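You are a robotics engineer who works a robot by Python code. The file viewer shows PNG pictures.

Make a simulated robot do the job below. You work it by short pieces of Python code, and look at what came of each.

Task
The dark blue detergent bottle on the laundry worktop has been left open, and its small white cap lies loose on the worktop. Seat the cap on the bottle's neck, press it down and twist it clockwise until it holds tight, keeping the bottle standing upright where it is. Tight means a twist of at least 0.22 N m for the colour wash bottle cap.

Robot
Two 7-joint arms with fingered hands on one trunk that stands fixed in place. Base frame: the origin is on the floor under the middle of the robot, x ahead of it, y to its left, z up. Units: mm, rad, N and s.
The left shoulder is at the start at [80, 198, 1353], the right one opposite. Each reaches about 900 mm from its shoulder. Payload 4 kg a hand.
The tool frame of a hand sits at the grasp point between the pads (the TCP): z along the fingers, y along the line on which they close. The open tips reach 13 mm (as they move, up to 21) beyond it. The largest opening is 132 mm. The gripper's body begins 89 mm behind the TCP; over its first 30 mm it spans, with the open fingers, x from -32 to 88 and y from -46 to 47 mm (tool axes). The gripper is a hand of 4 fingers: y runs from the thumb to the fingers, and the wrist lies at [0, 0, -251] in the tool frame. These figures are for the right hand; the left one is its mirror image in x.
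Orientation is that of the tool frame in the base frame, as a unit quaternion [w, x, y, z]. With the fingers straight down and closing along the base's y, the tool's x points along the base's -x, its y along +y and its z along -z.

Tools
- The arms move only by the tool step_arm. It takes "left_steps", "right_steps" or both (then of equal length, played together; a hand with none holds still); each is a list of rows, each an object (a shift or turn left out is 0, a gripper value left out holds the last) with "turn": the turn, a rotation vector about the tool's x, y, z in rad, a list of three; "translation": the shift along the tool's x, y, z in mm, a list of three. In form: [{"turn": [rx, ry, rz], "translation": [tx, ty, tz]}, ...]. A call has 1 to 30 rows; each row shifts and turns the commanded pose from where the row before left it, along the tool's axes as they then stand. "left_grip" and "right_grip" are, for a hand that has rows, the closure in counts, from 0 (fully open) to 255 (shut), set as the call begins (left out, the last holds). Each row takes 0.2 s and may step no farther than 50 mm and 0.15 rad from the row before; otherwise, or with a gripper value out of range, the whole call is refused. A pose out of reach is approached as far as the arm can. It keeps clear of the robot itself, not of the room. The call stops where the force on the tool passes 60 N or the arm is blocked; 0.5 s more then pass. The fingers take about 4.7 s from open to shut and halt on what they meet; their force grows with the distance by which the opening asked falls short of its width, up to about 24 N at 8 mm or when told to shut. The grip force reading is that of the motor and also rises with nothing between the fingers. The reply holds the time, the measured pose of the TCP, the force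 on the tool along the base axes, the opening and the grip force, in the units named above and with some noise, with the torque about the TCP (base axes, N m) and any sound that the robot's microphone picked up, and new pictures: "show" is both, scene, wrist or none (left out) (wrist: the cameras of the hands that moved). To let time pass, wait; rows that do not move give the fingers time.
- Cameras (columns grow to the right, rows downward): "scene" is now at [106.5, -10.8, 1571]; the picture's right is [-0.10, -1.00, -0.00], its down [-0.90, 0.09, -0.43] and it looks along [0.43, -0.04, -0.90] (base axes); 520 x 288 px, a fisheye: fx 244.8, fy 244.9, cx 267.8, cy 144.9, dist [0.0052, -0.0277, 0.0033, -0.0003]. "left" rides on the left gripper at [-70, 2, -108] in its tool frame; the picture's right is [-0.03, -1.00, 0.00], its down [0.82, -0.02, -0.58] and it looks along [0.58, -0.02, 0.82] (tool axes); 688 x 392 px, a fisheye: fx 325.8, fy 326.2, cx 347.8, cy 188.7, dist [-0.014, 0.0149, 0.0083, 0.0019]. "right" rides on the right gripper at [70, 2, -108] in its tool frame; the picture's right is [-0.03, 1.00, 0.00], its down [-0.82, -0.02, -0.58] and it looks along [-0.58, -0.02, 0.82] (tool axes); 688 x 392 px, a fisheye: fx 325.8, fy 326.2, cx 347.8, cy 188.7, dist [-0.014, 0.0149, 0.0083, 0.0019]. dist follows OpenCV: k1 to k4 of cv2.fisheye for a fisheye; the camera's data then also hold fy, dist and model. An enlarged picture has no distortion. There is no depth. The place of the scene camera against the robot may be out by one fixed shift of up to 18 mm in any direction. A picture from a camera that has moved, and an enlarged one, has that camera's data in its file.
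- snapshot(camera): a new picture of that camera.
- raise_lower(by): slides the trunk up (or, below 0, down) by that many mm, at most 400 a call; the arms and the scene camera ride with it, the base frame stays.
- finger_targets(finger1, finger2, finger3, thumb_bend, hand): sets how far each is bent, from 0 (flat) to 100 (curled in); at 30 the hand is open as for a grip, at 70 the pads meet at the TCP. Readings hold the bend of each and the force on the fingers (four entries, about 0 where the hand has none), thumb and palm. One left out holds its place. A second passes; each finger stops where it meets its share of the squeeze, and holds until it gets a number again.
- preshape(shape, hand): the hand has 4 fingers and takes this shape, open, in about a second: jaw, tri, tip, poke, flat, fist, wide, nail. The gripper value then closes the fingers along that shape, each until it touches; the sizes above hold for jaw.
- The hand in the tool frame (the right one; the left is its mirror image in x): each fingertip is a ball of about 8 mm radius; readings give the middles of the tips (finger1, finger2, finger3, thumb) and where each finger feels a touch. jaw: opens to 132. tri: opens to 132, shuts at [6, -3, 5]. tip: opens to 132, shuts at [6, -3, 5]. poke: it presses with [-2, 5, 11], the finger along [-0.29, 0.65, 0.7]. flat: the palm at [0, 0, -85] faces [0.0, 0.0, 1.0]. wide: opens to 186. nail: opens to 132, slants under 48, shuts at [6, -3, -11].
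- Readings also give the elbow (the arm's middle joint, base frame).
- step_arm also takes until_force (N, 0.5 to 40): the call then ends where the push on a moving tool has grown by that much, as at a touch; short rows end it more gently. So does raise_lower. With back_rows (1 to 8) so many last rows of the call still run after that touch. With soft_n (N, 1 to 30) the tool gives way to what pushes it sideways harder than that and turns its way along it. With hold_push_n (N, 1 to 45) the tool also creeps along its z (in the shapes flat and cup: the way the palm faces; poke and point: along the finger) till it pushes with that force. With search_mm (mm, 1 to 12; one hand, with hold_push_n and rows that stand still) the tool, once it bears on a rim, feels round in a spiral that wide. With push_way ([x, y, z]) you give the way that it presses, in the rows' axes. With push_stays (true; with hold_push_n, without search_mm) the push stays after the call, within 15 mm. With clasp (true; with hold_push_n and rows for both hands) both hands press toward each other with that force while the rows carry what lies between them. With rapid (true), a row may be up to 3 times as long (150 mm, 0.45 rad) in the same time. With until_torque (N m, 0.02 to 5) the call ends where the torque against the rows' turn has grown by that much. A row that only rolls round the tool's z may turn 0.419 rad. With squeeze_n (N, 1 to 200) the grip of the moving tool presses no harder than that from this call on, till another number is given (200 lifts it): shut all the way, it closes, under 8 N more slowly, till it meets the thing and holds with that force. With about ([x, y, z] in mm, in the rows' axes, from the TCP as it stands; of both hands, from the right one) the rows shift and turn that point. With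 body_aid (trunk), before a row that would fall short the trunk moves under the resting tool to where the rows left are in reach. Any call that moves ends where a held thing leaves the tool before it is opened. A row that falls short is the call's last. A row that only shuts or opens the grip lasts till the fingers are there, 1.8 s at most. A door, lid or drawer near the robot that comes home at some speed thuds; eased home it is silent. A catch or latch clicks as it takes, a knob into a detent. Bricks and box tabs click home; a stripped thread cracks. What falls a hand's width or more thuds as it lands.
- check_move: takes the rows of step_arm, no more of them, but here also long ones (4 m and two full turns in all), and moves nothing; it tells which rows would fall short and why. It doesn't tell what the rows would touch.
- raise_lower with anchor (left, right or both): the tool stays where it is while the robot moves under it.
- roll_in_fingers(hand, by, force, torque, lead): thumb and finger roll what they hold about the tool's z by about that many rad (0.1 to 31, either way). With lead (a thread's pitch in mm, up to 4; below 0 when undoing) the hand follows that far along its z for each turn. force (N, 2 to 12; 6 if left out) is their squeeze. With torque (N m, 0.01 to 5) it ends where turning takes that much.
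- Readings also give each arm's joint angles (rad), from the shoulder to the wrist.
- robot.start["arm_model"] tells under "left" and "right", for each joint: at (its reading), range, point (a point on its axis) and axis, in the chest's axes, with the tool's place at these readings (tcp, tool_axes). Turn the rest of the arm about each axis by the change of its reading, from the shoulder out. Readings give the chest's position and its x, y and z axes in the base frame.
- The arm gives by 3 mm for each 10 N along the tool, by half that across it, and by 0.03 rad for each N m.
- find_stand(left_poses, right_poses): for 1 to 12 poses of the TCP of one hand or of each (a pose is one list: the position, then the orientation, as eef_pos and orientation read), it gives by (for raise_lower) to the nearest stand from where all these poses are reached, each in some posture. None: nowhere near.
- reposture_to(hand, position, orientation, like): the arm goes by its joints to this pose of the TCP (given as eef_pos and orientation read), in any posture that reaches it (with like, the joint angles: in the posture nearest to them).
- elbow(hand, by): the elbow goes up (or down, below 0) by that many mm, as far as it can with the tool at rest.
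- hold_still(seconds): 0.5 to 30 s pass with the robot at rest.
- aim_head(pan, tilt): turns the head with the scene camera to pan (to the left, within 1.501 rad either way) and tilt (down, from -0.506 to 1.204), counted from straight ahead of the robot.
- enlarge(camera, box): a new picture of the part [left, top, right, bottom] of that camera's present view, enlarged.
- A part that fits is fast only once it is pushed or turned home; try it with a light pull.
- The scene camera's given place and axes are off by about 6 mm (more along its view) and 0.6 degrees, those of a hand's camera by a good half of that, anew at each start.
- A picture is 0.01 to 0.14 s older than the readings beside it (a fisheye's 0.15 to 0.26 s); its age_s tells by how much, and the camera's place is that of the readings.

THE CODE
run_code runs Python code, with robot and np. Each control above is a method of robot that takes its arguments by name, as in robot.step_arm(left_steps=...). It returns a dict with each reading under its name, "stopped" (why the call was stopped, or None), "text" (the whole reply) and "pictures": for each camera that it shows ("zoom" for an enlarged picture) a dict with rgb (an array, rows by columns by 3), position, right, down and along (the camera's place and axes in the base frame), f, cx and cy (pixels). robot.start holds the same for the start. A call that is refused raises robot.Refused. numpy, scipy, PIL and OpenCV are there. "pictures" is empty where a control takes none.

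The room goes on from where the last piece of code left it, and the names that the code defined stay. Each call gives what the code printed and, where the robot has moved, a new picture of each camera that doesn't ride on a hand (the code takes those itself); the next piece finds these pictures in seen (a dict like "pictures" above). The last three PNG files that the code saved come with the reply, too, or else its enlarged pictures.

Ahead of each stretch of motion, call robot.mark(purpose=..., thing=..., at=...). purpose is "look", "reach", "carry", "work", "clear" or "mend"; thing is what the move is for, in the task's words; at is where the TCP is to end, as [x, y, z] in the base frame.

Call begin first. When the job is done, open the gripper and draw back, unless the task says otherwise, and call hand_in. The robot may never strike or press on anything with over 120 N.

Request:
begin()

```text
The code runs in /workdir/runs/start0.
time: 0.0
left_eef_pos: [656.5, 26.8, 1226.2]
left_orientation: [-0.001, 0.0, 1.0, 0.001]
left_wrist_force: [0.1, -0.2, -0.7]
left_torque: [0.02, 0.03, 0.03]
left_finger_gap: 132.2
left_grip_force: 0.1
left_shape: jaw
left_bend: [30.0, 30.0, 30.0, 30.0]
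left_finger forces: [0.0, 0.0, 0.0, 0.1, 0.1, 0.1]
left_fingertips: [[-18.3, 73.8, 4.8], [18.0, 74.5, 5.3], [17.6, -73.9, 5.2], [-17.7, -73.3, 4.8]]
left_joint angles: [-0.284, 1.218, 0.689, 0.094, 2.025, 2.663, -2.403]
left_elbow: [371.1, 113.3, 1384.8]
right_eef_pos: [336.2, -762.0, 1100.6]
right_orientation: [0.0, 0.0, 1.0, 0.001]
right_wrist_force: [0.4, 0.0, 0.4]
right_torque: [-0.01, -0.02, 0.01]
right_finger_gap: 132.1
right_grip_force: 0.1
right_shape: jaw
right_bend: [30.0, 30.0, 30.0, 30.0]
right_finger forces: [0.0, 0.0, 0.0, 0.0, 0.0, 0.0]
right_fingertips: [[18.3, 74.0, 5.0], [-18.4, 73.5, 4.8], [-18.2, -73.6, 5.2], [18.1, -74.0, 5.1]]
right_joint angles: [1.148, 1.175, 0.005, 0.833, 2.0, 2.693, -0.721]
right_elbow: [212.3, -493.2, 1257.7]
trunk travel left (down, up): [-762.0, 78.0]
chest position: [4.5, -1.8, 1352.8]
chest axes: [[1.0, 0.0, -0.0029], [0.0, 1.0, 0.0025], [0.0029, -0.0025, 1.0]]
head pan, tilt: [-0.096, 1.119]
at 0 s; pictures: scene
```

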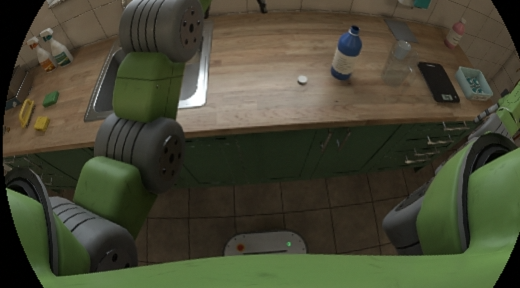

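```python
import cv2, json
from PIL import Image
print(robot.start.keys())
print(robot.start['arm_model'])
p=robot.start['pictures']['scene']
print({k:v for k,v in p.items() if k!='rgb'})
def save(p,name,s=1):
    im=Image.fromarray(p['rgb'])
    if s!=1: im=im.resize((int(im.width*s),int(im.height*s)),Image.LANCZOS)
    im.save(name)
save(p,'s0.png',3)
z1=robot.enlarge(camera='scene',box=[285,15,385,100])['pictures']['zoom']
print({k:v for k,v in z1.items() if k!='rgb'}, z1['rgb'].shape)
save(z1,'z1.png')
l=robot.snapshot(camera='left')['pictures']['left']
save(l,'l0.png',2)
print({k:v for k,v in l.items() if k!='rgb'})
```

```text
dict_keys(['stopped', 'text', 'time', 'left_eef_pos', 'left_orientation', 'left_wrist_force', 'left_torque', 'left_finger_gap', 'left_grip_force', 'left_shape', 'left_bend', 'left_finger forces', 'left_fingertips', 'left_joint angles', 'left_elbow', 'right_eef_pos', 'right_orientation', 'right_wrist_force', 'right_torque', 'right_finger_gap', 'right_grip_force', 'right_shape', 'right_bend', 'right_finger forces', 'right_fingertips', 'right_joint angles', 'right_elbow', 'trunk travel left (down, up)', 'chest position', 'chest axes', 'head pan, tilt', 'pictures', 'arm_model'])
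{'left': {'at': [-0.28466, 1.21737, 0.6901, 0.09407, 2.02545, 2.6632, -2.40279], 'range': [[-1.8675, 1.8675], [-1.15192, 2.16421], [-0.45379, 1.65806], [0.03491, 2.56563], [-2.86234, 2.86234], [-2.86234, 2.86234], [-3.00197, 3.00197]], 'point': [[75.8, 201.1, 99.9], [76.1, 200.9, -0.1], [227.5, 156.5, -57.7], [367.9, 115.5, 32.3], [467.5, 86.4, 40.7], [648.2, 33.6, 128.0], [648.5, 33.4, 58.0]], 'axis': [[-0.0029, 0.0025, 1.0], [-0.2809, -0.9597, 0.0015], [-0.2809, -0.9597, 0.0015], [-0.2809, -0.9597, 0.0015], [-0.8709, 0.2542, -0.4207], [-0.6426, 0.5851, 0.4948], [-0.0048, 0.004, 1.0]], 'slides': [False, False, False, False, False, False, False], 'tcp': [649.4, 32.6, -123.4], 'tool_axes': [[-1.0, 0.0, -0.0048], [0.0, 1.0, -0.004], [0.0048, -0.004, -1.0]]}, 'right': {'at': [1.14878, 1.1753, 0.00506, 0.83235, 1.99997, 2.69322, -0.7203], 'range': [[-1.8675, 1.8675], [-1.15192, 2.16421], [-0.45379, 1.65806], [0.03491, 2.56563], [-2.86234, 2.86234], [-2.86234, 2.86234], [-3.00197, 3.00197]], 'point': [[75.8, -193.9, 100.9], [76.1, -194.2, 0.8], [139.7, -335.7, -63.3], [209.0, -490.0, -93.3], [251.5, -584.5, -83.8], [328.0, -755.4, 5.6], [328.4, -755.7, -64.4]], 'axis': [[0.0029, -0.0025, -1.0], [-0.9123, -0.4096, -0.0016], [-0.9123, -0.4096, -0.0016], [-0.9123, -0.4096, -0.0016], [0.369, -0.8236, 0.4308], [0.6533, -0.5733, -0.4945], [0.0051, -0.0041, -1.0]], 'slides': [False, False, False, False, False, False, False], 'tcp': [329.3, -756.4, -245.8], 'tool_axes': [[-1.0, 0.0001, -0.0051], [0.0001, 1.0, -0.004], [0.0051, -0.0041, -1.0]]}}
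{'position': array([ 106.5,  -10.8, 1571. ]), 'right': array([-0.0954, -0.9954, -0.0022]), 'down': array([-0.8965,  0.0868, -0.4345]), 'along': array([ 0.4327, -0.0395, -0.9007]), 'f': 244.8, 'cx': 267.8, 'cy': 144.9, 'fy': 244.9, 'dist': array([ 0.0052, -0.0277,  0.0033, -0.0003]), 'model': 'fisheye', 'age_s': 0.227}
{'position': array([ 106.5,  -10.8, 1571. ]), 'right': array([-0.0954, -0.9954, -0.0022]), 'down': array([-0.8965,  0.0868, -0.4345]), 'along': array([ 0.4327, -0.0395, -0.9007]), 'f': 1012.3, 'cx': -72.1, 'cy': 681.5, 'age_s': 0.227} (520, 520, 3)
{'position': array([ 727.2,   28.9, 1333.1]), 'right': array([ 0.0245, -0.9997, -0.0028]), 'down': array([-0.8159, -0.0216,  0.5778]), 'along': array([-0.5777, -0.0118, -0.8161]), 'f': 325.8, 'cx': 347.8, 'cy': 188.7, 'fy': 326.2, 'dist': array([-0.014 ,  0.0149,  0.0083,  0.0019]), 'model': 'fisheye', 'age_s': 0.21}
at 0 s; pictures: s0.png, z1.png, l0.png
```

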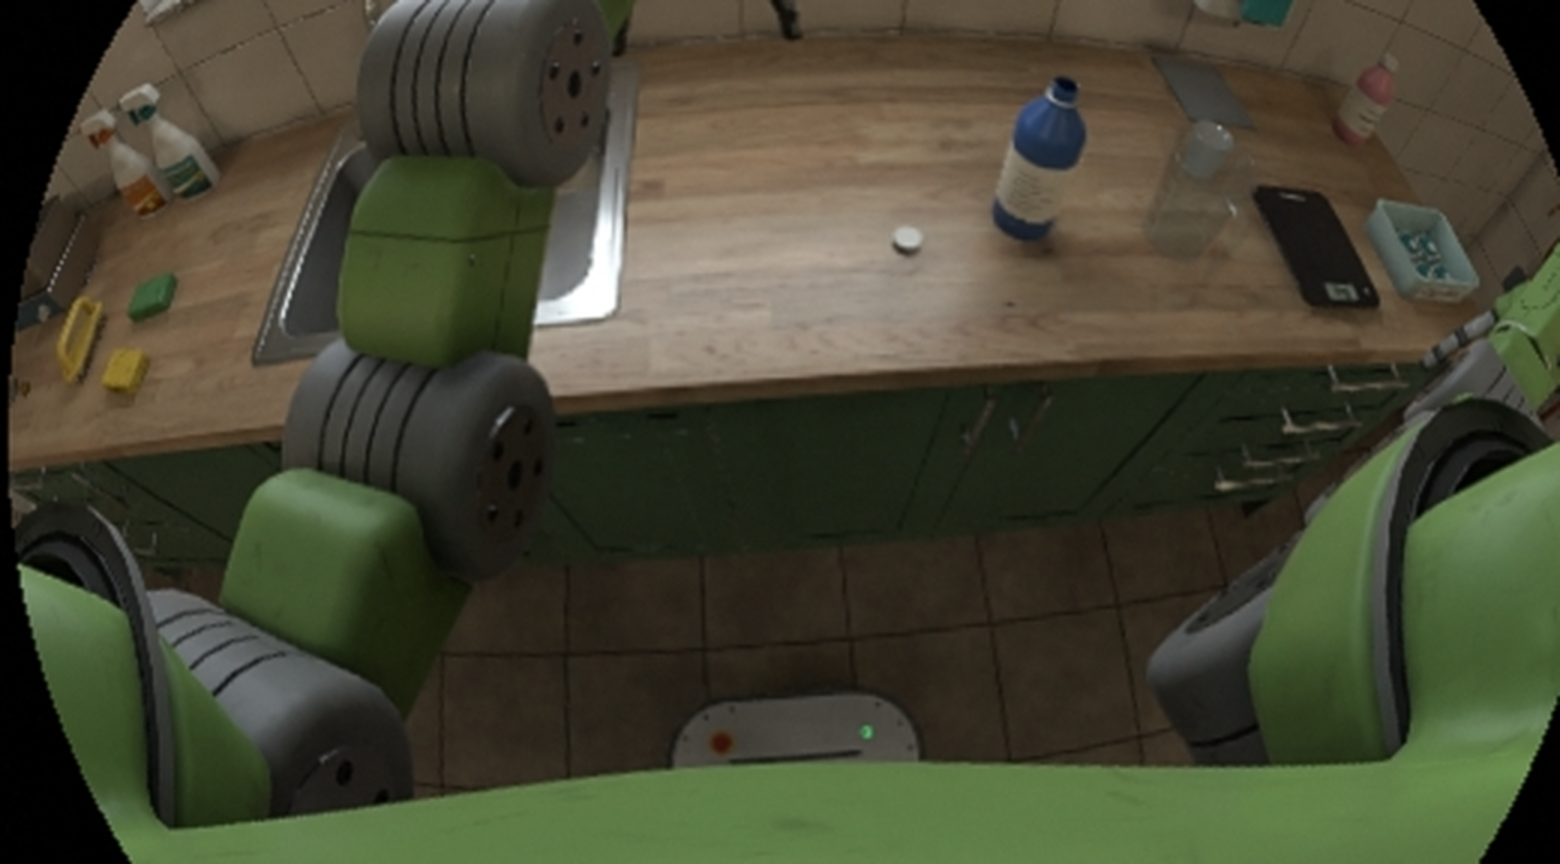

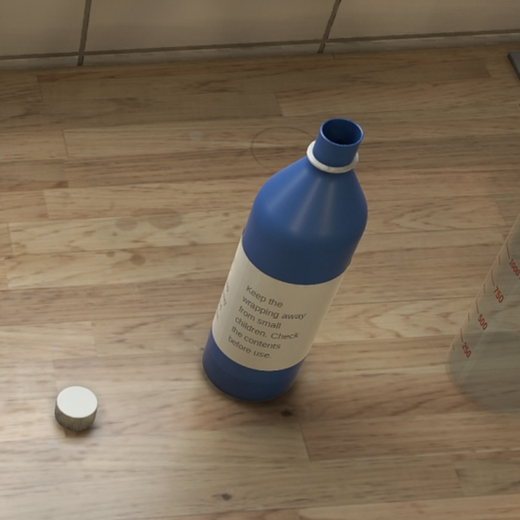

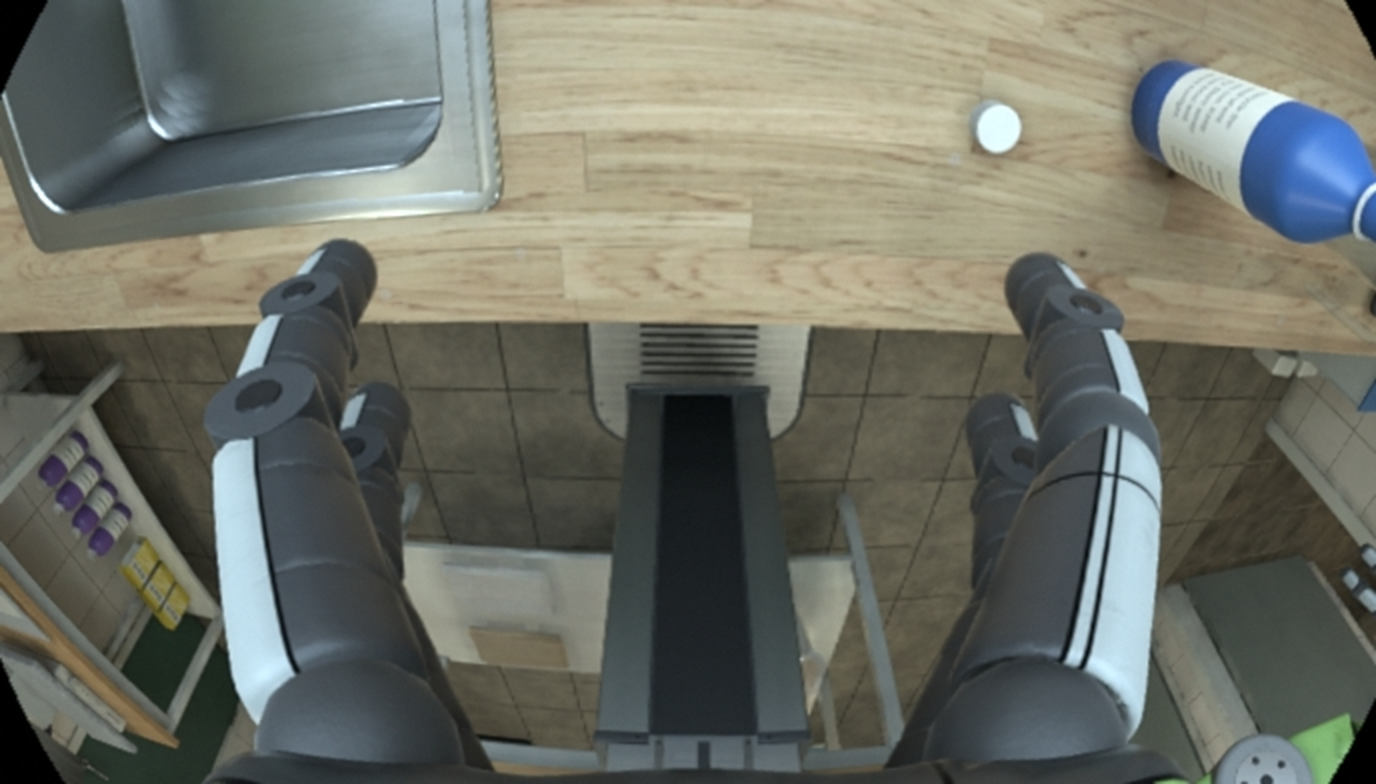

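```python
r=robot.snapshot(camera='right')['pictures']['right']
save(r,'r0.png',2)
zl=robot.enlarge(camera='left',box=[465,30,530,95])['pictures']['zoom']
print({k:v for k,v in zl.items() if k!='rgb'}, zl['rgb'].shape)
save(zl,'zl.png')
zl2=robot.enlarge(camera='left',box=[550,10,688,148])['pictures']['zoom']
print({k:v for k,v in zl2.items() if k!='rgb'}, zl2['rgb'].shape)
save(zl2,'zl2.png')
```

```text
{'position': array([ 727.2,   28.9, 1333.1]), 'right': array([ 0.0245, -0.9997, -0.0028]), 'down': array([-0.8159, -0.0216,  0.5778]), 'along': array([-0.5777, -0.0118, -0.8161]), 'f': 2264.6, 'cx': -879.3, 'cy': 1376.9, 'age_s': 0.21} (688, 688, 3)
{'position': array([ 727.2,   28.9, 1333.1]), 'right': array([ 0.0245, -0.9997, -0.0028]), 'down': array([-0.8159, -0.0216,  0.5778]), 'along': array([-0.5777, -0.0118, -0.8161]), 'f': 344.1, 'cx': -50.1, 'cy': 737.8, 'age_s': 0.21} (688, 688, 3)
at 0 s; pictures: r0.png, zl.png, zl2.png
```

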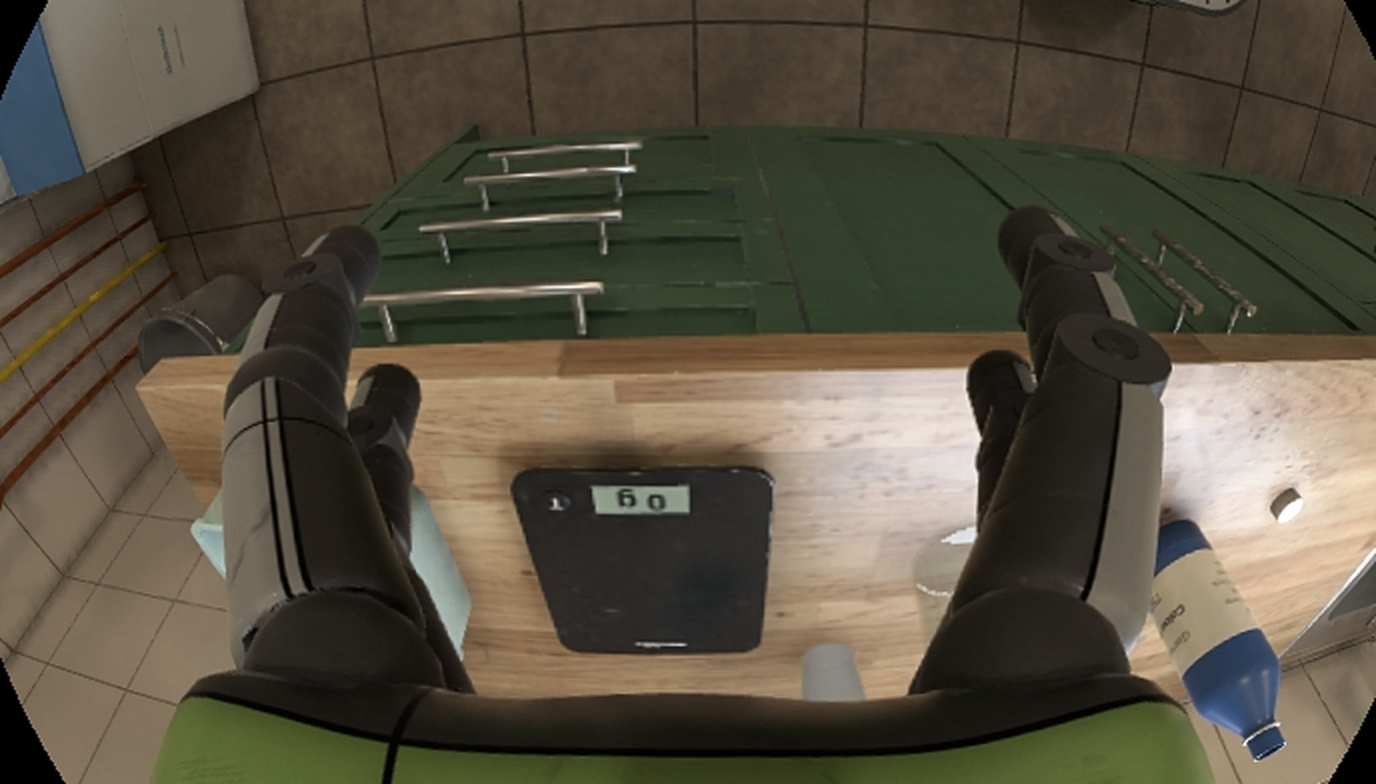

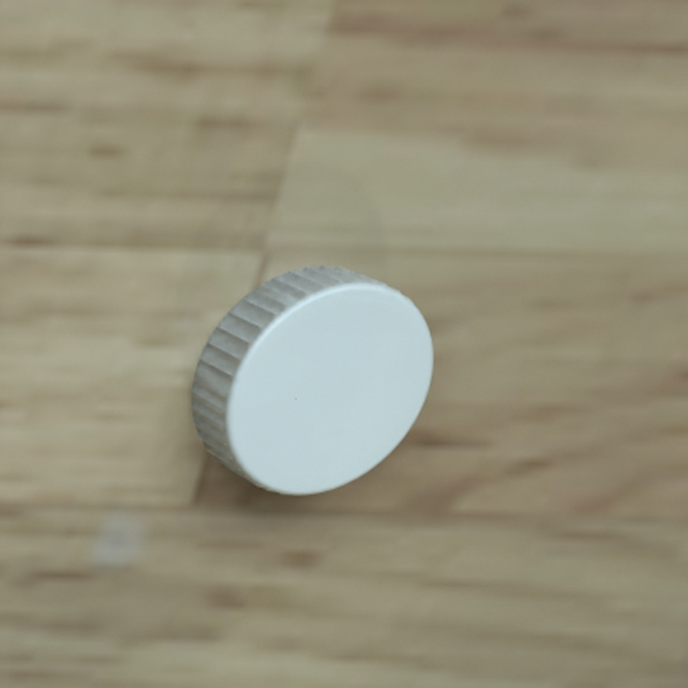

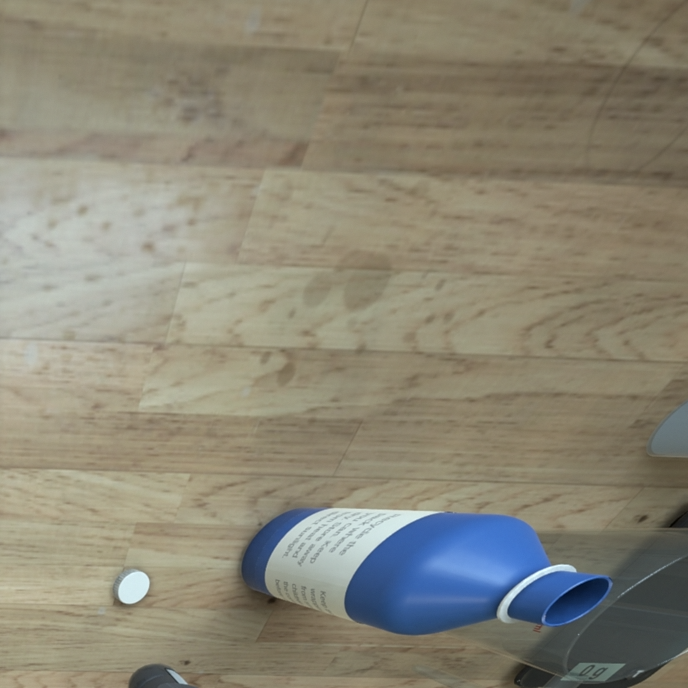

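```python
zc=robot.enlarge(camera='scene',box=[285,63,319,97])['pictures']['zoom']
print({k:v for k,v in zc.items() if k!='rgb'}, zc['rgb'].shape)
save(zc,'zc.png')
zn=robot.enlarge(camera='scene',box=[335,14,373,52])['pictures']['zoom']
print({k:v for k,v in zn.items() if k!='rgb'}, zn['rgb'].shape)
save(zn,'zn.png')
zj=robot.enlarge(camera='scene',box=[320,0,500,125])['pictures']['zoom']
print({k:v for k,v in zj.items() if k!='rgb'}, zj['rgb'].shape)
save(zj,'zj.png',2)
```

```text
{'position': array([ 106.5,  -10.8, 1571. ]), 'right': array([-0.0954, -0.9954, -0.0022]), 'down': array([-0.8965,  0.0868, -0.4345]), 'along': array([ 0.4327, -0.0395, -0.9007]), 'f': 1939.9, 'cx': -23.0, 'cy': 794.7, 'age_s': 0.227} (520, 520, 3)
{'position': array([ 106.5,  -10.8, 1571. ]), 'right': array([-0.0954, -0.9954, -0.0022]), 'down': array([-0.8965,  0.0868, -0.4345]), 'along': array([ 0.4327, -0.0395, -0.9007]), 'f': 1939.9, 'cx': -527.6, 'cy': 1278.6, 'age_s': 0.227} (520, 520, 3)
{'position': array([ 106.5,  -10.8, 1571. ]), 'right': array([-0.0954, -0.9954, -0.0022]), 'down': array([-0.8965,  0.0868, -0.4345]), 'along': array([ 0.4327, -0.0395, -0.9007]), 'f': 252.2, 'cx': -21.0, 'cy': 540.7, 'age_s': 0.227} (520, 520, 3)
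at 0 s; pictures: zc.png, zn.png, zj.png
```

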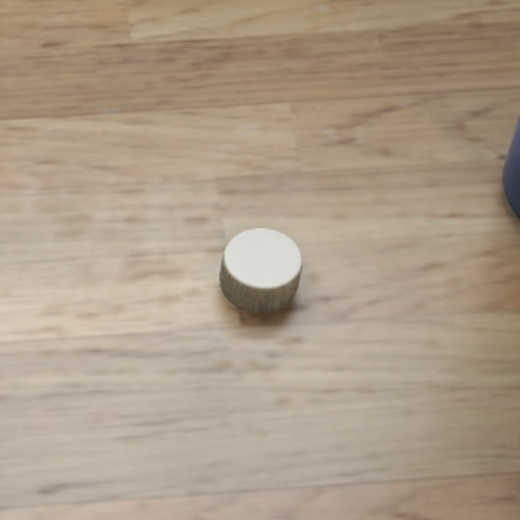

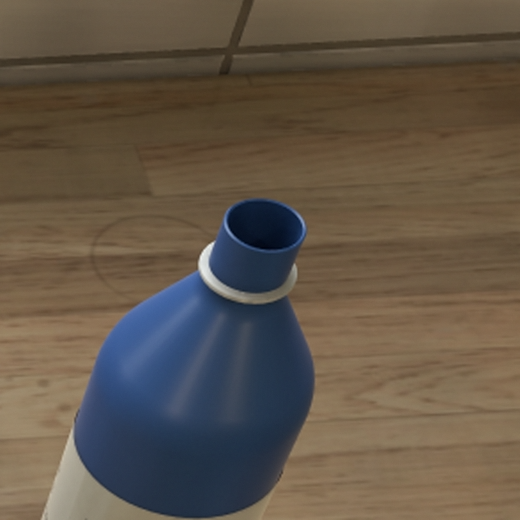

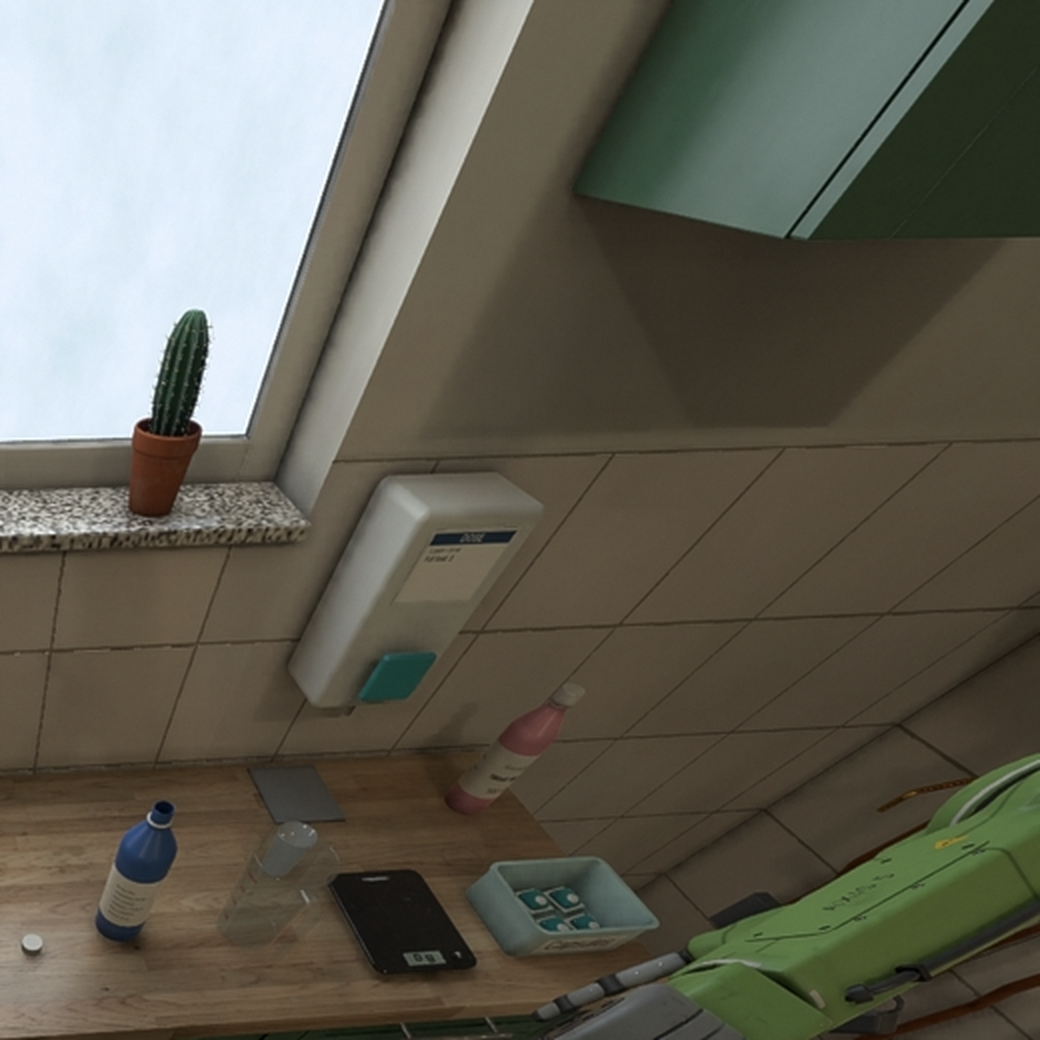

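```python
def ray(p,u,v):
    if p.get('model')=='fisheye':
        K=np.array([[p['f'],0,p['cx']],[0,p['fy'],p['cy']],[0,0,1]])
        x=(u-p['cx'])/p['f']; y=(v-p['cy'])/p['fy']
        rd=np.hypot(x,y); k=p['dist']; th=rd
        for _ in range(30):
            th=rd/(1+k[0]*th**2+k[1]*th**4+k[2]*th**6+k[3]*th**8)
        d=np.array([np.sin(th)*x/rd,np.sin(th)*y/rd,np.cos(th)])
    else:
        d=np.array([(u-p['cx'])/p['f'],(v-p['cy'])/p['f'],1.0])
    w=d[0]*np.array(p['right'])+d[1]*np.array(p['down'])+d[2]*np.array(p['along'])
    return np.array(p['position'],float),w/np.linalg.norm(w)
def proj(p,X):
    X=np.atleast_2d(X)-np.array(p['position'])
    x=X@np.array(p['right']);y=X@np.array(p['down']);z=X@np.array(p['along'])
    if p.get('model')=='fisheye':
        r=np.hypot(x,y);th=np.arctan2(r,z);k=p['dist']
        rd=th*(1+k[0]*th**2+k[1]*th**4+k[2]*th**6+k[3]*th**8)
        return np.stack([p['cx']+p['f']*rd*x/r,p['cy']+p['fy']*rd*y/r],1)
    return np.stack([p['cx']+p['f']*x/z,p['cy']+p['f']*y/z],1)
def tri(rays):
    A=np.zeros((3,3));b=np.zeros(3)
    for o,d in rays:
        M=np.eye(3)-np.outer(d,d);A+=M;b+=M@o
    X=np.linalg.solve(A,b)
    return X,[np.linalg.norm(np.cross(X-o,d)) for o,d in rays]
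def onz(rr,z):
    o,d=rr; return o+d*(z-o[2])/d[2]
np.set_printoptions(precision=3,suppress=True)
print('cap',tri([ray(zc,263,258),ray(zl,331,388),ray(r,1290/2,508/2)]))
print('cap',tri([ray(zc,263,258),ray(zl,331,388)]))
print('neck',tri([ray(zn,265,225),ray(zl2,577,601),ray(r,1269/2,750/2)]))
print('neck',tri([ray(zn,265,225),ray(zl2,577,601)]))
zr1=robot.enlarge(camera='right',box=[617,350,653,386])['pictures']['zoom']
print({k:v for k,v in zr1.items() if k!='rgb'})
save(zr1,'zr1.png')
zr2=robot.enlarge(camera='right',box=[628,237,660,269])['pictures']['zoom']
print({k:v for k,v in zr2.items() if k!='rgb'})
save(zr2,'zr2.png')
zj2=robot.enlarge(camera='scene',box=[365,28,435,98])['pictures']['zoom']
save(zj2,'zj2.png',2)
```

```text
cap (array([ 649.407, -180.962,  921.976]), [np.float64(9.073916584161077), np.float64(4.111160951903656), np.float64(6.129161792784513)])
cap (array([ 649.628, -177.948,  931.667]), [np.float64(5.013338016202676), np.float64(5.013338016202568)])
neck (array([ 687.097, -336.164, 1124.73 ]), [np.float64(6.178052967336857), np.float64(2.2149405757496243), np.float64(4.179061277635828)])
neck (array([ 687.132, -334.825, 1127.98 ]), [np.float64(3.960761537829567), np.float64(3.9607615378297654)])
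{'position': array([ 265.8, -760.4, 1209.8]), 'right': array([0.025, 1.   , 0.001]), 'down': array([ 0.817, -0.021,  0.577]), 'along': array([ 0.577, -0.014, -0.817]), 'f': 1724.4, 'cx': -2095.0, 'cy': -1181.2, 'age_s': 0.183}
{'position': array([ 265.8, -760.4, 1209.8]), 'right': array([0.025, 1.   , 0.001]), 'down': array([ 0.817, -0.021,  0.577]), 'along': array([ 0.577, -0.014, -0.817]), 'f': 2499.9, 'cx': -2924.1, 'cy': -372.1, 'age_s': 0.183}
at 0 s; pictures: zr1.png, zr2.png, zj2.png
```

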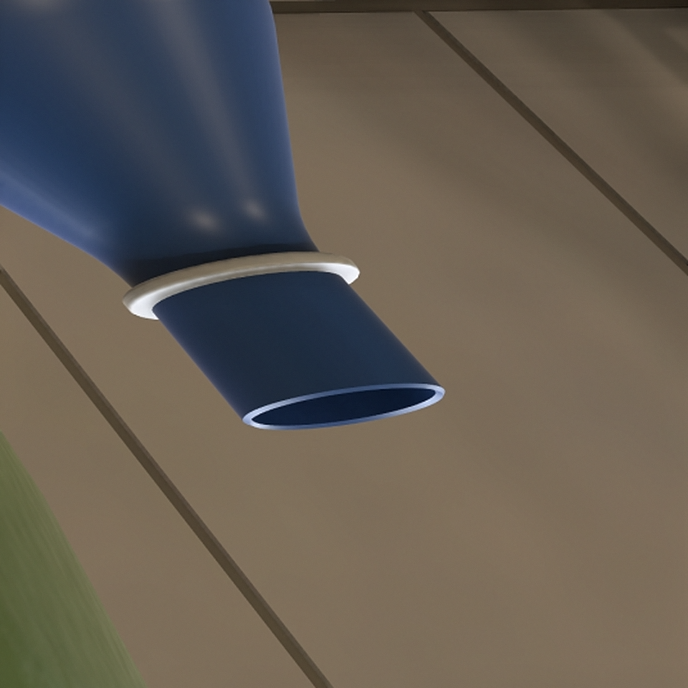

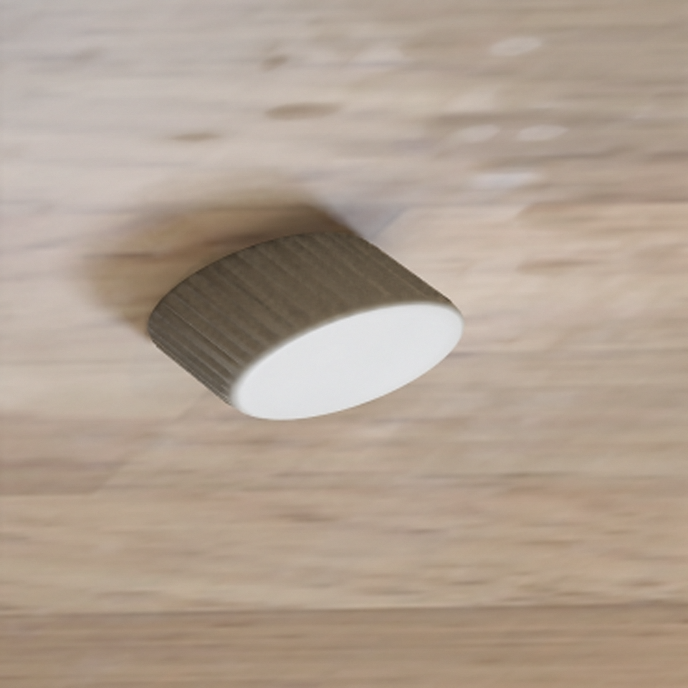

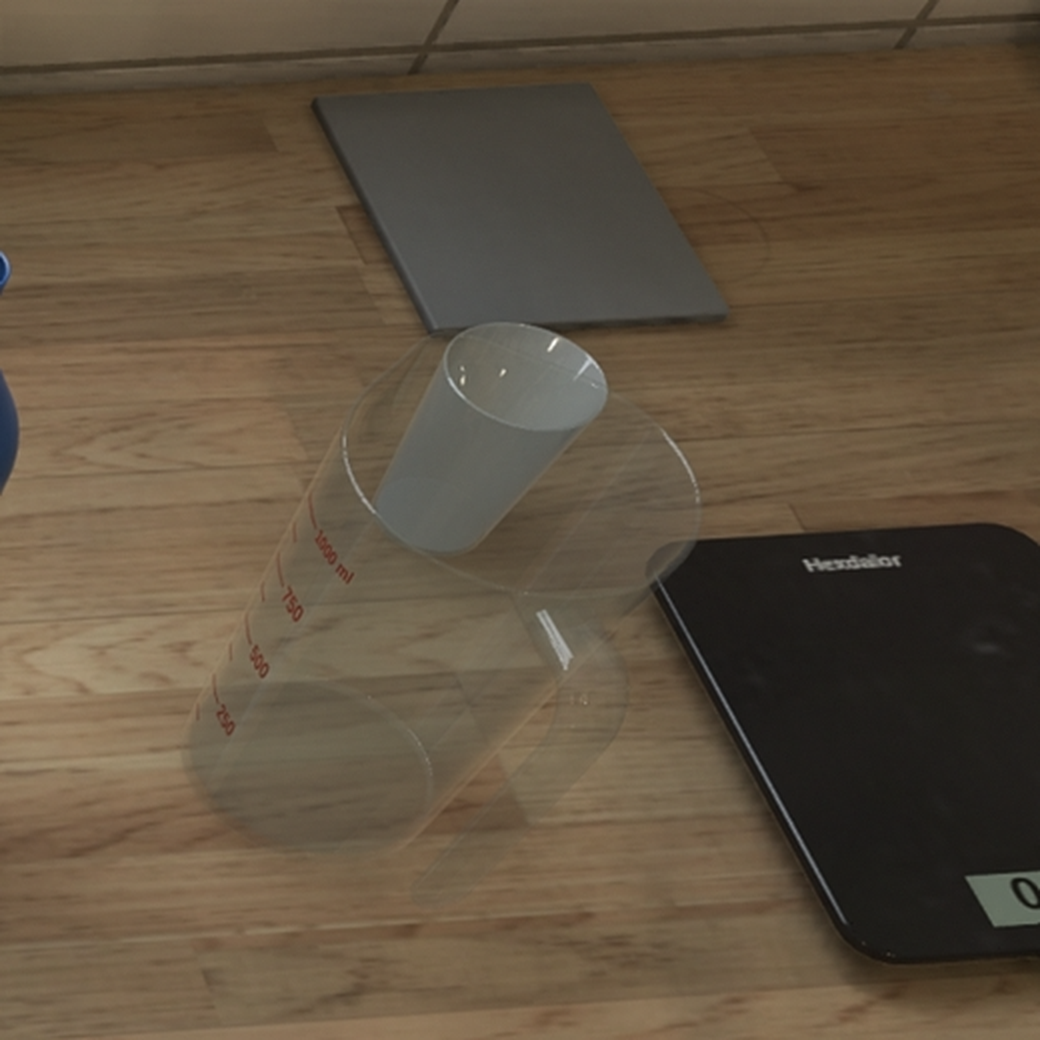

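```python
print('cap LR',tri([ray(zl,331,388),ray(zr2,347,361)]))
print('neck LR',tri([ray(zl2,577,601),ray(zr1,344,406)]))
for z in (915,920,925,930):
    print(z,'cap S',onz(ray(zc,263,258),z),'L',onz(ray(zl,331,388),z),'R',onz(ray(zr2,347,361),z))
for z in (1115,1120,1125,1130):
    print(z,'neck S',onz(ray(zn,265,225),z),'L',onz(ray(zl2,577,601),z),'R',onz(ray(zr1,344,406),z))
def circfit(P):
    P=np.array(P)[:,:2];A=np.c_[2*P,np.ones(len(P))];b=(P**2).sum(1)
    s=np.linalg.lstsq(A,b,rcond=None)[0];return s[:2],np.sqrt(s[2]+s[0]**2+s[1]**2)
print('cap',circfit([onz(ray(zl,*q),920) for q in [(228,415),(300,495),(434,355),(355,283),(410,430),(258,337)]]))
print('neck',circfit([onz(ray(zn,*q),1124) for q in [(223,221),(307,230),(262,199),(268,252)]]))
print('jug base',circfit([onz(ray(zj2,q[0]/2,q[1]/2),905) for q in [(185,750),(330,858),(435,785),(290,680)]]))
for z in (1040,1060,1080,1100):
    print('jug top',z,circfit([onz(ray(zj2,q[0]/2,q[1]/2),z) for q in [(343,450),(380,520),(560,595),(700,510),(660,425)]]))
print('jug handle low',onz(ray(zj2,430/2,890/2),930))
print('bottle base',circfit([onz(ray(z1,*q),905) for q in [(203,362),(215,388),(250,402),(285,393)]]))
print('edge', onz(ray(p,800/3,378/3),905),onz(ray(p,1300/3,352/3),905),onz(ray(l,700/2,322/2),905),onz(ray(r,700/2,373/2),905))
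print('wall', onz(ray(p,900/3,38/3),905))
def overlay(p,curves,name,s=1):
    im=cv2.resize(p['rgb'],None,fx=s,fy=s,interpolation=cv2.INTER_CUBIC).copy()
    for c in curves:
        q=(proj(p,c)+0.5)*s-0.5
        cv2.polylines(im,[np.round(q*16).astype(np.int32)],False,(255,0,0),1,cv2.LINE_AA,4)
    Image.fromarray(im).save(name)
def circ(c,r):
    t=np.linspace(0,2*np.pi,73);return np.c_[c[0]+r*np.cos(t),c[1]+r*np.sin(t),np.full(73,c[2])]
c=onz(ray(zn,265,225),1124)
overlay(z1,[circ(c,14),circ([c[0],c[1],905],40),circ([c[0],c[1],1050],40),circ([c[0],c[1],1000],40)],'o1.png',2)
c=onz(ray(zl2,577,601),1124)
overlay(zl2,[circ(c,14),circ([c[0],c[1],905],40),circ([c[0],c[1],1050],40),circ([c[0],c[1],1000],40)],'o2.png',2)
```

```text
cap LR (array([ 647.375, -179.633,  918.55 ]), [np.float64(1.0695897516977615), np.float64(1.0695897516977846)])
neck LR (array([ 685.242, -336.208, 1122.564]), [np.float64(0.3277179502395559), np.float64(0.32771795023989775)])
915 cap S [ 666.597 -187.455  915.   ] L [ 645.792 -180.813  915.   ] R [ 653.08  -172.912  915.   ]
920 cap S [ 662.328 -186.109  920.   ] L [ 646.766 -178.305  920.   ] R [ 646.512 -182.877  920.   ]
925 cap S [ 658.059 -184.762  925.   ] L [ 647.739 -175.797  925.   ] R [ 639.943 -192.841  925.   ]
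930 cap S [ 653.79  -183.416  930.   ] L [ 648.713 -173.289  930.   ] R [ 633.375 -202.805  930.   ]
1115 neck S [ 709.804 -348.78  1115.   ] L [ 683.891 -349.871 1115.   ] R [ 720.263 -300.416 1115.   ]
1120 neck S [ 703.189 -345.074 1120.   ] L [ 684.884 -341.187 1120.   ] R [ 696.293 -324.677 1120.   ]
1125 neck S [ 696.574 -341.368 1125.   ] L [ 685.877 -332.504 1125.   ] R [ 672.324 -348.938 1125.   ]
1130 neck S [ 689.959 -337.662 1130.   ] L [ 686.87 -323.82 1130.  ] R [ 648.354 -373.199 1130.   ]
cap (array([ 646.235, -178.281]), np.float64(16.898538992708197))
neck (array([ 697.765, -342.047]), np.float64(14.085976705751799))
jug base (array([ 671.369, -560.472]), np.float64(48.584217036299385))
jug top 1040 (array([ 682.978, -569.901]), np.float64(60.90596677292048))
jug top 1060 (array([ 661.265, -548.842]), np.float64(58.61195672497695))
jug top 1080 (array([ 639.553, -527.784]), np.float64(56.31794667703624))
jug top 1100 (array([ 617.84 , -506.726]), np.float64(54.023936629086585))
jug handle low [ 586.34  -564.626  930.   ]
bottle base (array([ 698.406, -342.794]), np.float64(39.18132121993073))
edge [492.436 -42.748 905.   ] [ 482.442 -688.003  905.   ] [475.836  20.624 905.   ] [ 477.903 -762.964  905.   ]
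wall [1108.017 -259.472  905.   ]
at 0 s; pictures: o1.png, o2.png
```

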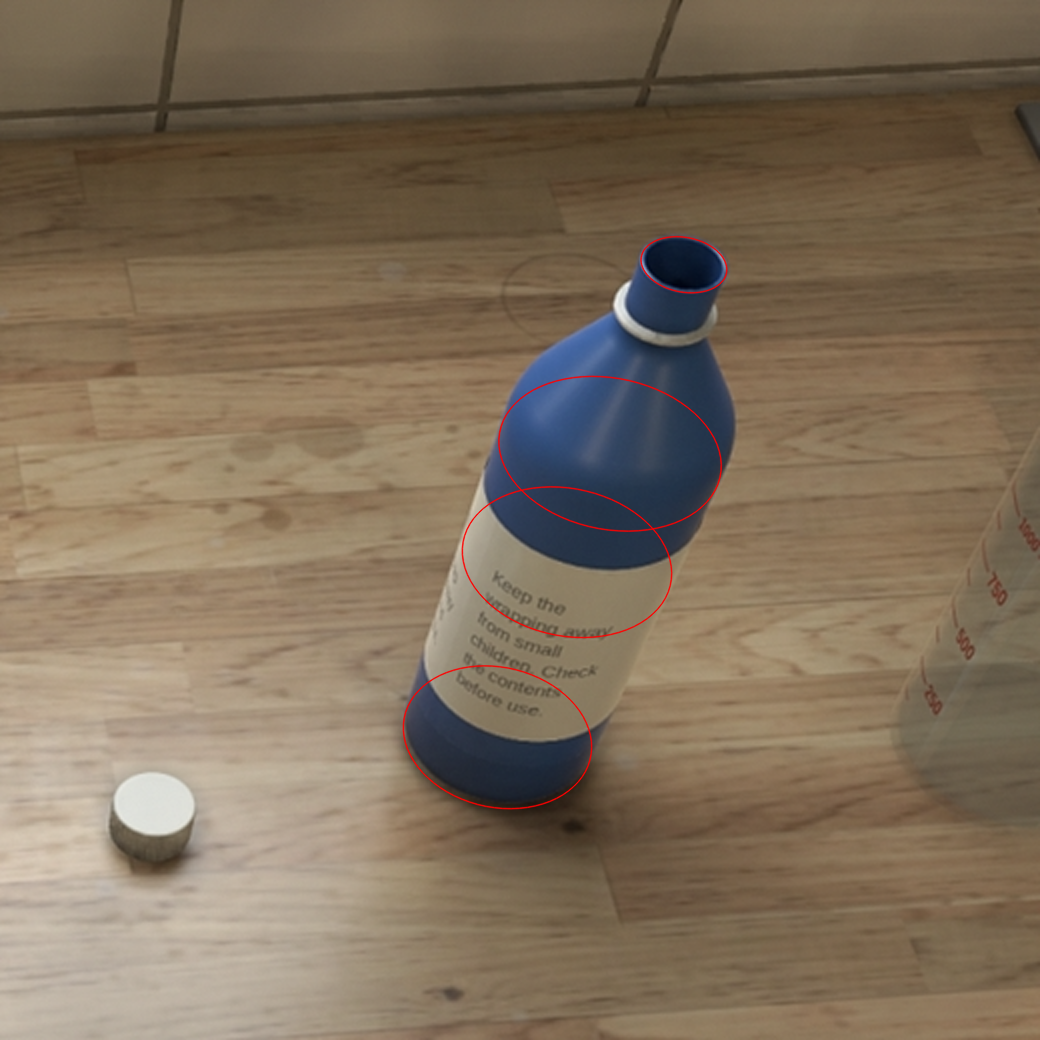

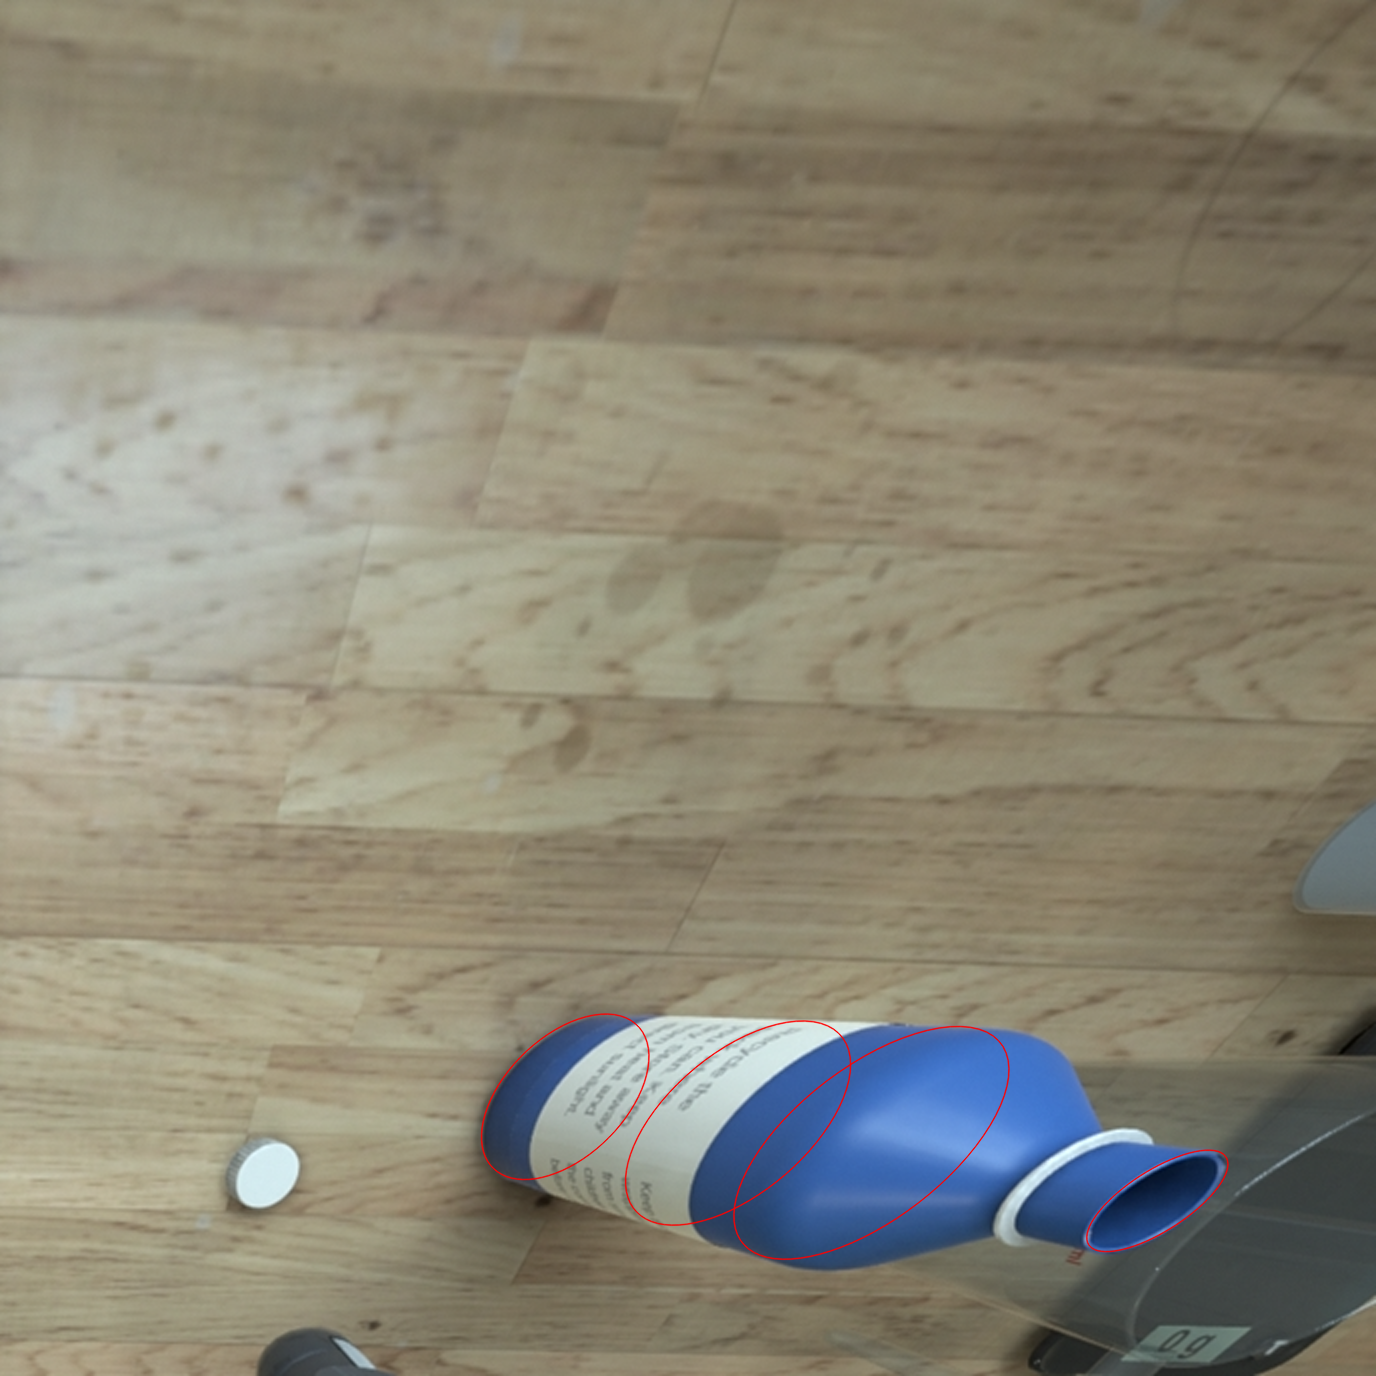

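```python
from scipy.spatial.transform import Rotation as Rot, Slerp
from scipy.optimize import least_squares
AM=robot.start['arm_model']
S=robot.start
def q2R(q): return Rot.from_quat([q[1],q[2],q[3],q[0]]).as_matrix()
def R2q(R):
    q=Rot.from_matrix(R).as_quat(); return [float(q[3]),float(q[0]),float(q[1]),float(q[2])]
CH=np.array(S['chest position']);CA=np.array(S['chest axes']).T
def fk(h,q,dz=0,pts=False):
    m=AM[h];R=np.eye(3);t=np.zeros(3);P=[]
    for i in range(7):
        a=np.array(m['axis'][i]);a=a/np.linalg.norm(a);pt=np.array(m['point'][i])
        P.append(R@pt+t)
        Ri=Rot.from_rotvec(a*(q[i]-m['at'][i])).as_matrix()
        t=t+R@(pt-Ri@pt);R=R@Ri
    pos=R@np.array(m['tcp'])+t;Rt=R@np.array(m['tool_axes']).T
    o=CH+np.array([0,0,dz])
    if pts: return np.array([CA@x+o for x in P+[pos]])
    return CA@pos+o,CA@Rt
for h in('left','right'): print(fk(h,S[h+'_joint angles']))
def ik(h,pos,R,q0,dz=0,w=0.5):
    lo,hi=np.array(AM[h]['range']).T
    q0=np.clip(q0,lo+1e-3,hi-1e-3)
    def f(q):
        p_,R_=fk(h,q,dz)
        return np.r_[p_-pos,200*Rot.from_matrix(R_@R.T).as_rotvec(),w*(q-q0)]
    s=least_squares(f,q0,bounds=(lo,hi))
    e=f(s.x);return s.x,np.linalg.norm(e[:3]),np.linalg.norm(e[3:6])/200
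Rd=np.diag([-1.,1,-1])
def Rz(a): return Rot.from_rotvec([0,0,a]).as_matrix()
def Rdown(yaw): return Rz(yaw)@Rd
qr0=np.array(S['right_joint angles']);ql0=np.array(S['left_joint angles'])
for dz in (0,-50,-100,-150,-200):
    print(dz,'cap',ik('right',np.array([647,-179.5,918]),Rdown(0),qr0,dz))
    print(dz,'neck',ik('right',np.array([685.5,-336,1150]),Rdown(0),qr0,dz))
def Rside(az,pitch,camup=True):
    z=np.array([np.cos(az)*np.cos(pitch),np.sin(az)*np.cos(pitch),-np.sin(pitch)])
    y=np.array([-np.sin(az),np.cos(az),0])*(1 if camup else -1)
    return np.c_[np.cross(y,z),y,z]
for dz in (0,-100,-150):
  for pitch in (0,0.2,0.35):
    print(dz,pitch,'L',ik('left',np.array([685.5,-336,1000]),Rside(-0.72,pitch),ql0,dz))
print(robot.find_stand(right_poses=[[647,-179.5,915]+R2q(Rdown(0)),[685.5,-336,1160]+R2q(Rdown(0)),[685.5,-336,1115]+R2q(Rdown(0))],left_poses=[[685.5,-336,1000]+R2q(Rside(-0.72,0.2))])['text'])
```

```text
(array([ 653.705,   31.619, 1227.47 ]), array([[-1.   , -0.001,  0.002],
       [-0.001,  1.   , -0.001],
       [-0.002, -0.001, -1.   ]]))
(array([ 333.506, -757.434, 1104.131]), array([[-1.   , -0.002,  0.002],
       [-0.001,  1.   , -0.002],
       [-0.002, -0.002, -1.   ]]))
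0 cap (array([-0.029,  0.832, -0.119,  1.084,  2.33 ,  2.255,  0.788]), np.float64(0.0026937431768147627), np.float64(1.2318997651847978e-05))
0 neck (array([ 0.227,  1.326, -0.08 ,  0.805,  1.884,  2.82 ,  0.086]), np.float64(0.003387557555992782), np.float64(1.028771703992037e-05))
-50 cap (array([-0.029,  0.85 , -0.087,  1.167,  2.154,  2.503,  0.613]), np.float64(0.002494169671649528), np.float64(1.2254461865271877e-05))
-50 neck (array([0.227, 1.363, 0.121, 0.577, 1.845, 2.862, 0.046]), np.float64(0.00151745266795141), np.float64(5.564681482997679e-06))
-100 cap (array([-0.029,  0.891, -0.058,  1.216,  1.889,  2.815,  0.348]), np.float64(0.0023523474758505073), np.float64(1.1474654484311814e-05))
-100 neck (array([0.227, 1.547, 0.052, 0.462, 1.845, 2.862, 0.046]), np.float64(0.0009952382998420692), np.float64(6.859260767655302e-06))
-150 cap (array([-0.029,  0.711,  0.542,  0.807,  1.845,  2.862,  0.303]), np.float64(0.003306435239071847), np.float64(7.703259127128443e-06))
-150 neck (array([ 0.227,  1.88 , -0.211,  0.331,  2.049,  2.634,  0.251]), np.float64(2.0357276088439273), np.float64(0.012212547064317444))
-200 cap (array([-0.029,  0.725,  0.812,  0.524,  1.845,  2.862,  0.303]), np.float64(0.0037032054434907834), np.float64(7.878986683926093e-06))
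-200 neck (array([ 0.227,  1.958, -0.211,  0.33 ,  1.968,  2.728,  0.17 ]), np.float64(9.128296762427436), np.float64(0.05418135658029808))
0 0 L (array([-0.693,  0.907, -0.211,  0.58 ,  2.862, -0.294, -1.157]), np.float64(10.77220673093881), np.float64(0.08249514472384804))
0 0.2 L (array([-0.725,  0.907, -0.2  ,  0.667,  2.446,  0.007, -0.878]), np.float64(0.2653770384760487), np.float64(0.0018069025094685509))
0 0.35 L (array([-0.741,  1.065, -0.454,  0.846,  2.862,  0.274, -1.428]), np.float64(1.6385207794938976), np.float64(0.02954775835132351))
-100 0 L (array([-0.726,  0.685,  0.099,  0.809,  2.862,  0.026, -1.304]), np.float64(0.007782107923084401), np.float64(0.00011003933783355267))
-100 0.2 L (array([-0.731,  0.573,  0.842,  0.035,  2.862,  0.092, -1.336]), np.float64(0.48558158572113336), np.float64(0.009669024543871873))
-100 0.35 L (array([-0.743,  0.902, -0.203,  1.132,  2.862,  0.715, -1.67 ]), np.float64(1.6023938322635913), np.float64(0.033030489454065844))
-150 0 L (array([-0.726,  0.501,  0.703,  0.389,  2.862,  0.027, -1.305]), np.float64(0.0050530779890533405), np.float64(0.00010262126190723236))
-150 0.2 L (array([-0.745,  0.868, -0.196,  1.228,  2.862,  0.621, -1.621]), np.float64(1.7791630881114833), np.float64(0.03630325971194571))
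-150 0.35 L (array([-0.736,  0.942, -0.203,  1.223,  2.862,  0.867, -1.755]), np.float64(1.0266491195149337), np.float64(0.020039472535341326))
by: None
at 0 s; pictures: scene
```

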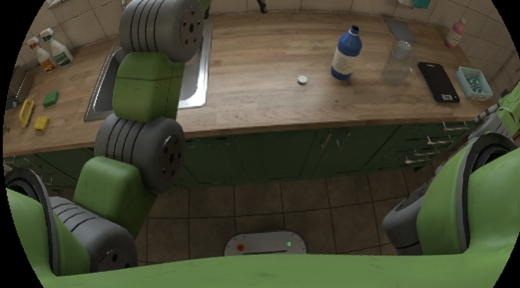

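```python
for nm,pos in (('cap',[647,-179.5,915]),('neckhi',[685.5,-336,1160]),('neck',[685.5,-336,1140]),('necklo',[685.5,-336,1115])):
    print(nm,[robot.find_stand(right_poses=[pos+R2q(Rdown(y))]).get('by') for y in (0,1.5,3.0,-1.5)])
for az in (-0.4,-0.72,-1.0):
  for pitch in (0,0.2,0.4,0.6):
    print(az,pitch,[robot.find_stand(left_poses=[[685.5,-336,1000]+R2q(Rside(az,pitch,cu))]).get('by') for cu in (True,False)])
```

```text
cap [-200.0, -200.0, -200.0, -200.0]
neckhi [None, None, None, None]
neck [None, None, None, None]
necklo [None, None, None, None]
-0.4 0 [-300.0, -300.0]
-0.4 0.2 [-300.0, -300.0]
-0.4 0.4 [-200.0, -200.0]
-0.4 0.6 [-200.0, -200.0]
-0.72 0 [-300.0, -300.0]
-0.72 0.2 [-300.0, -300.0]
-0.72 0.4 [-200.0, -200.0]
-0.72 0.6 [-200.0, -200.0]
-1.0 0 [-300.0, -300.0]
-1.0 0.2 [-300.0, -300.0]
-1.0 0.4 [-200.0, -200.0]
-1.0 0.6 [-200.0, -200.0]
at 0 s; pictures: scene
```

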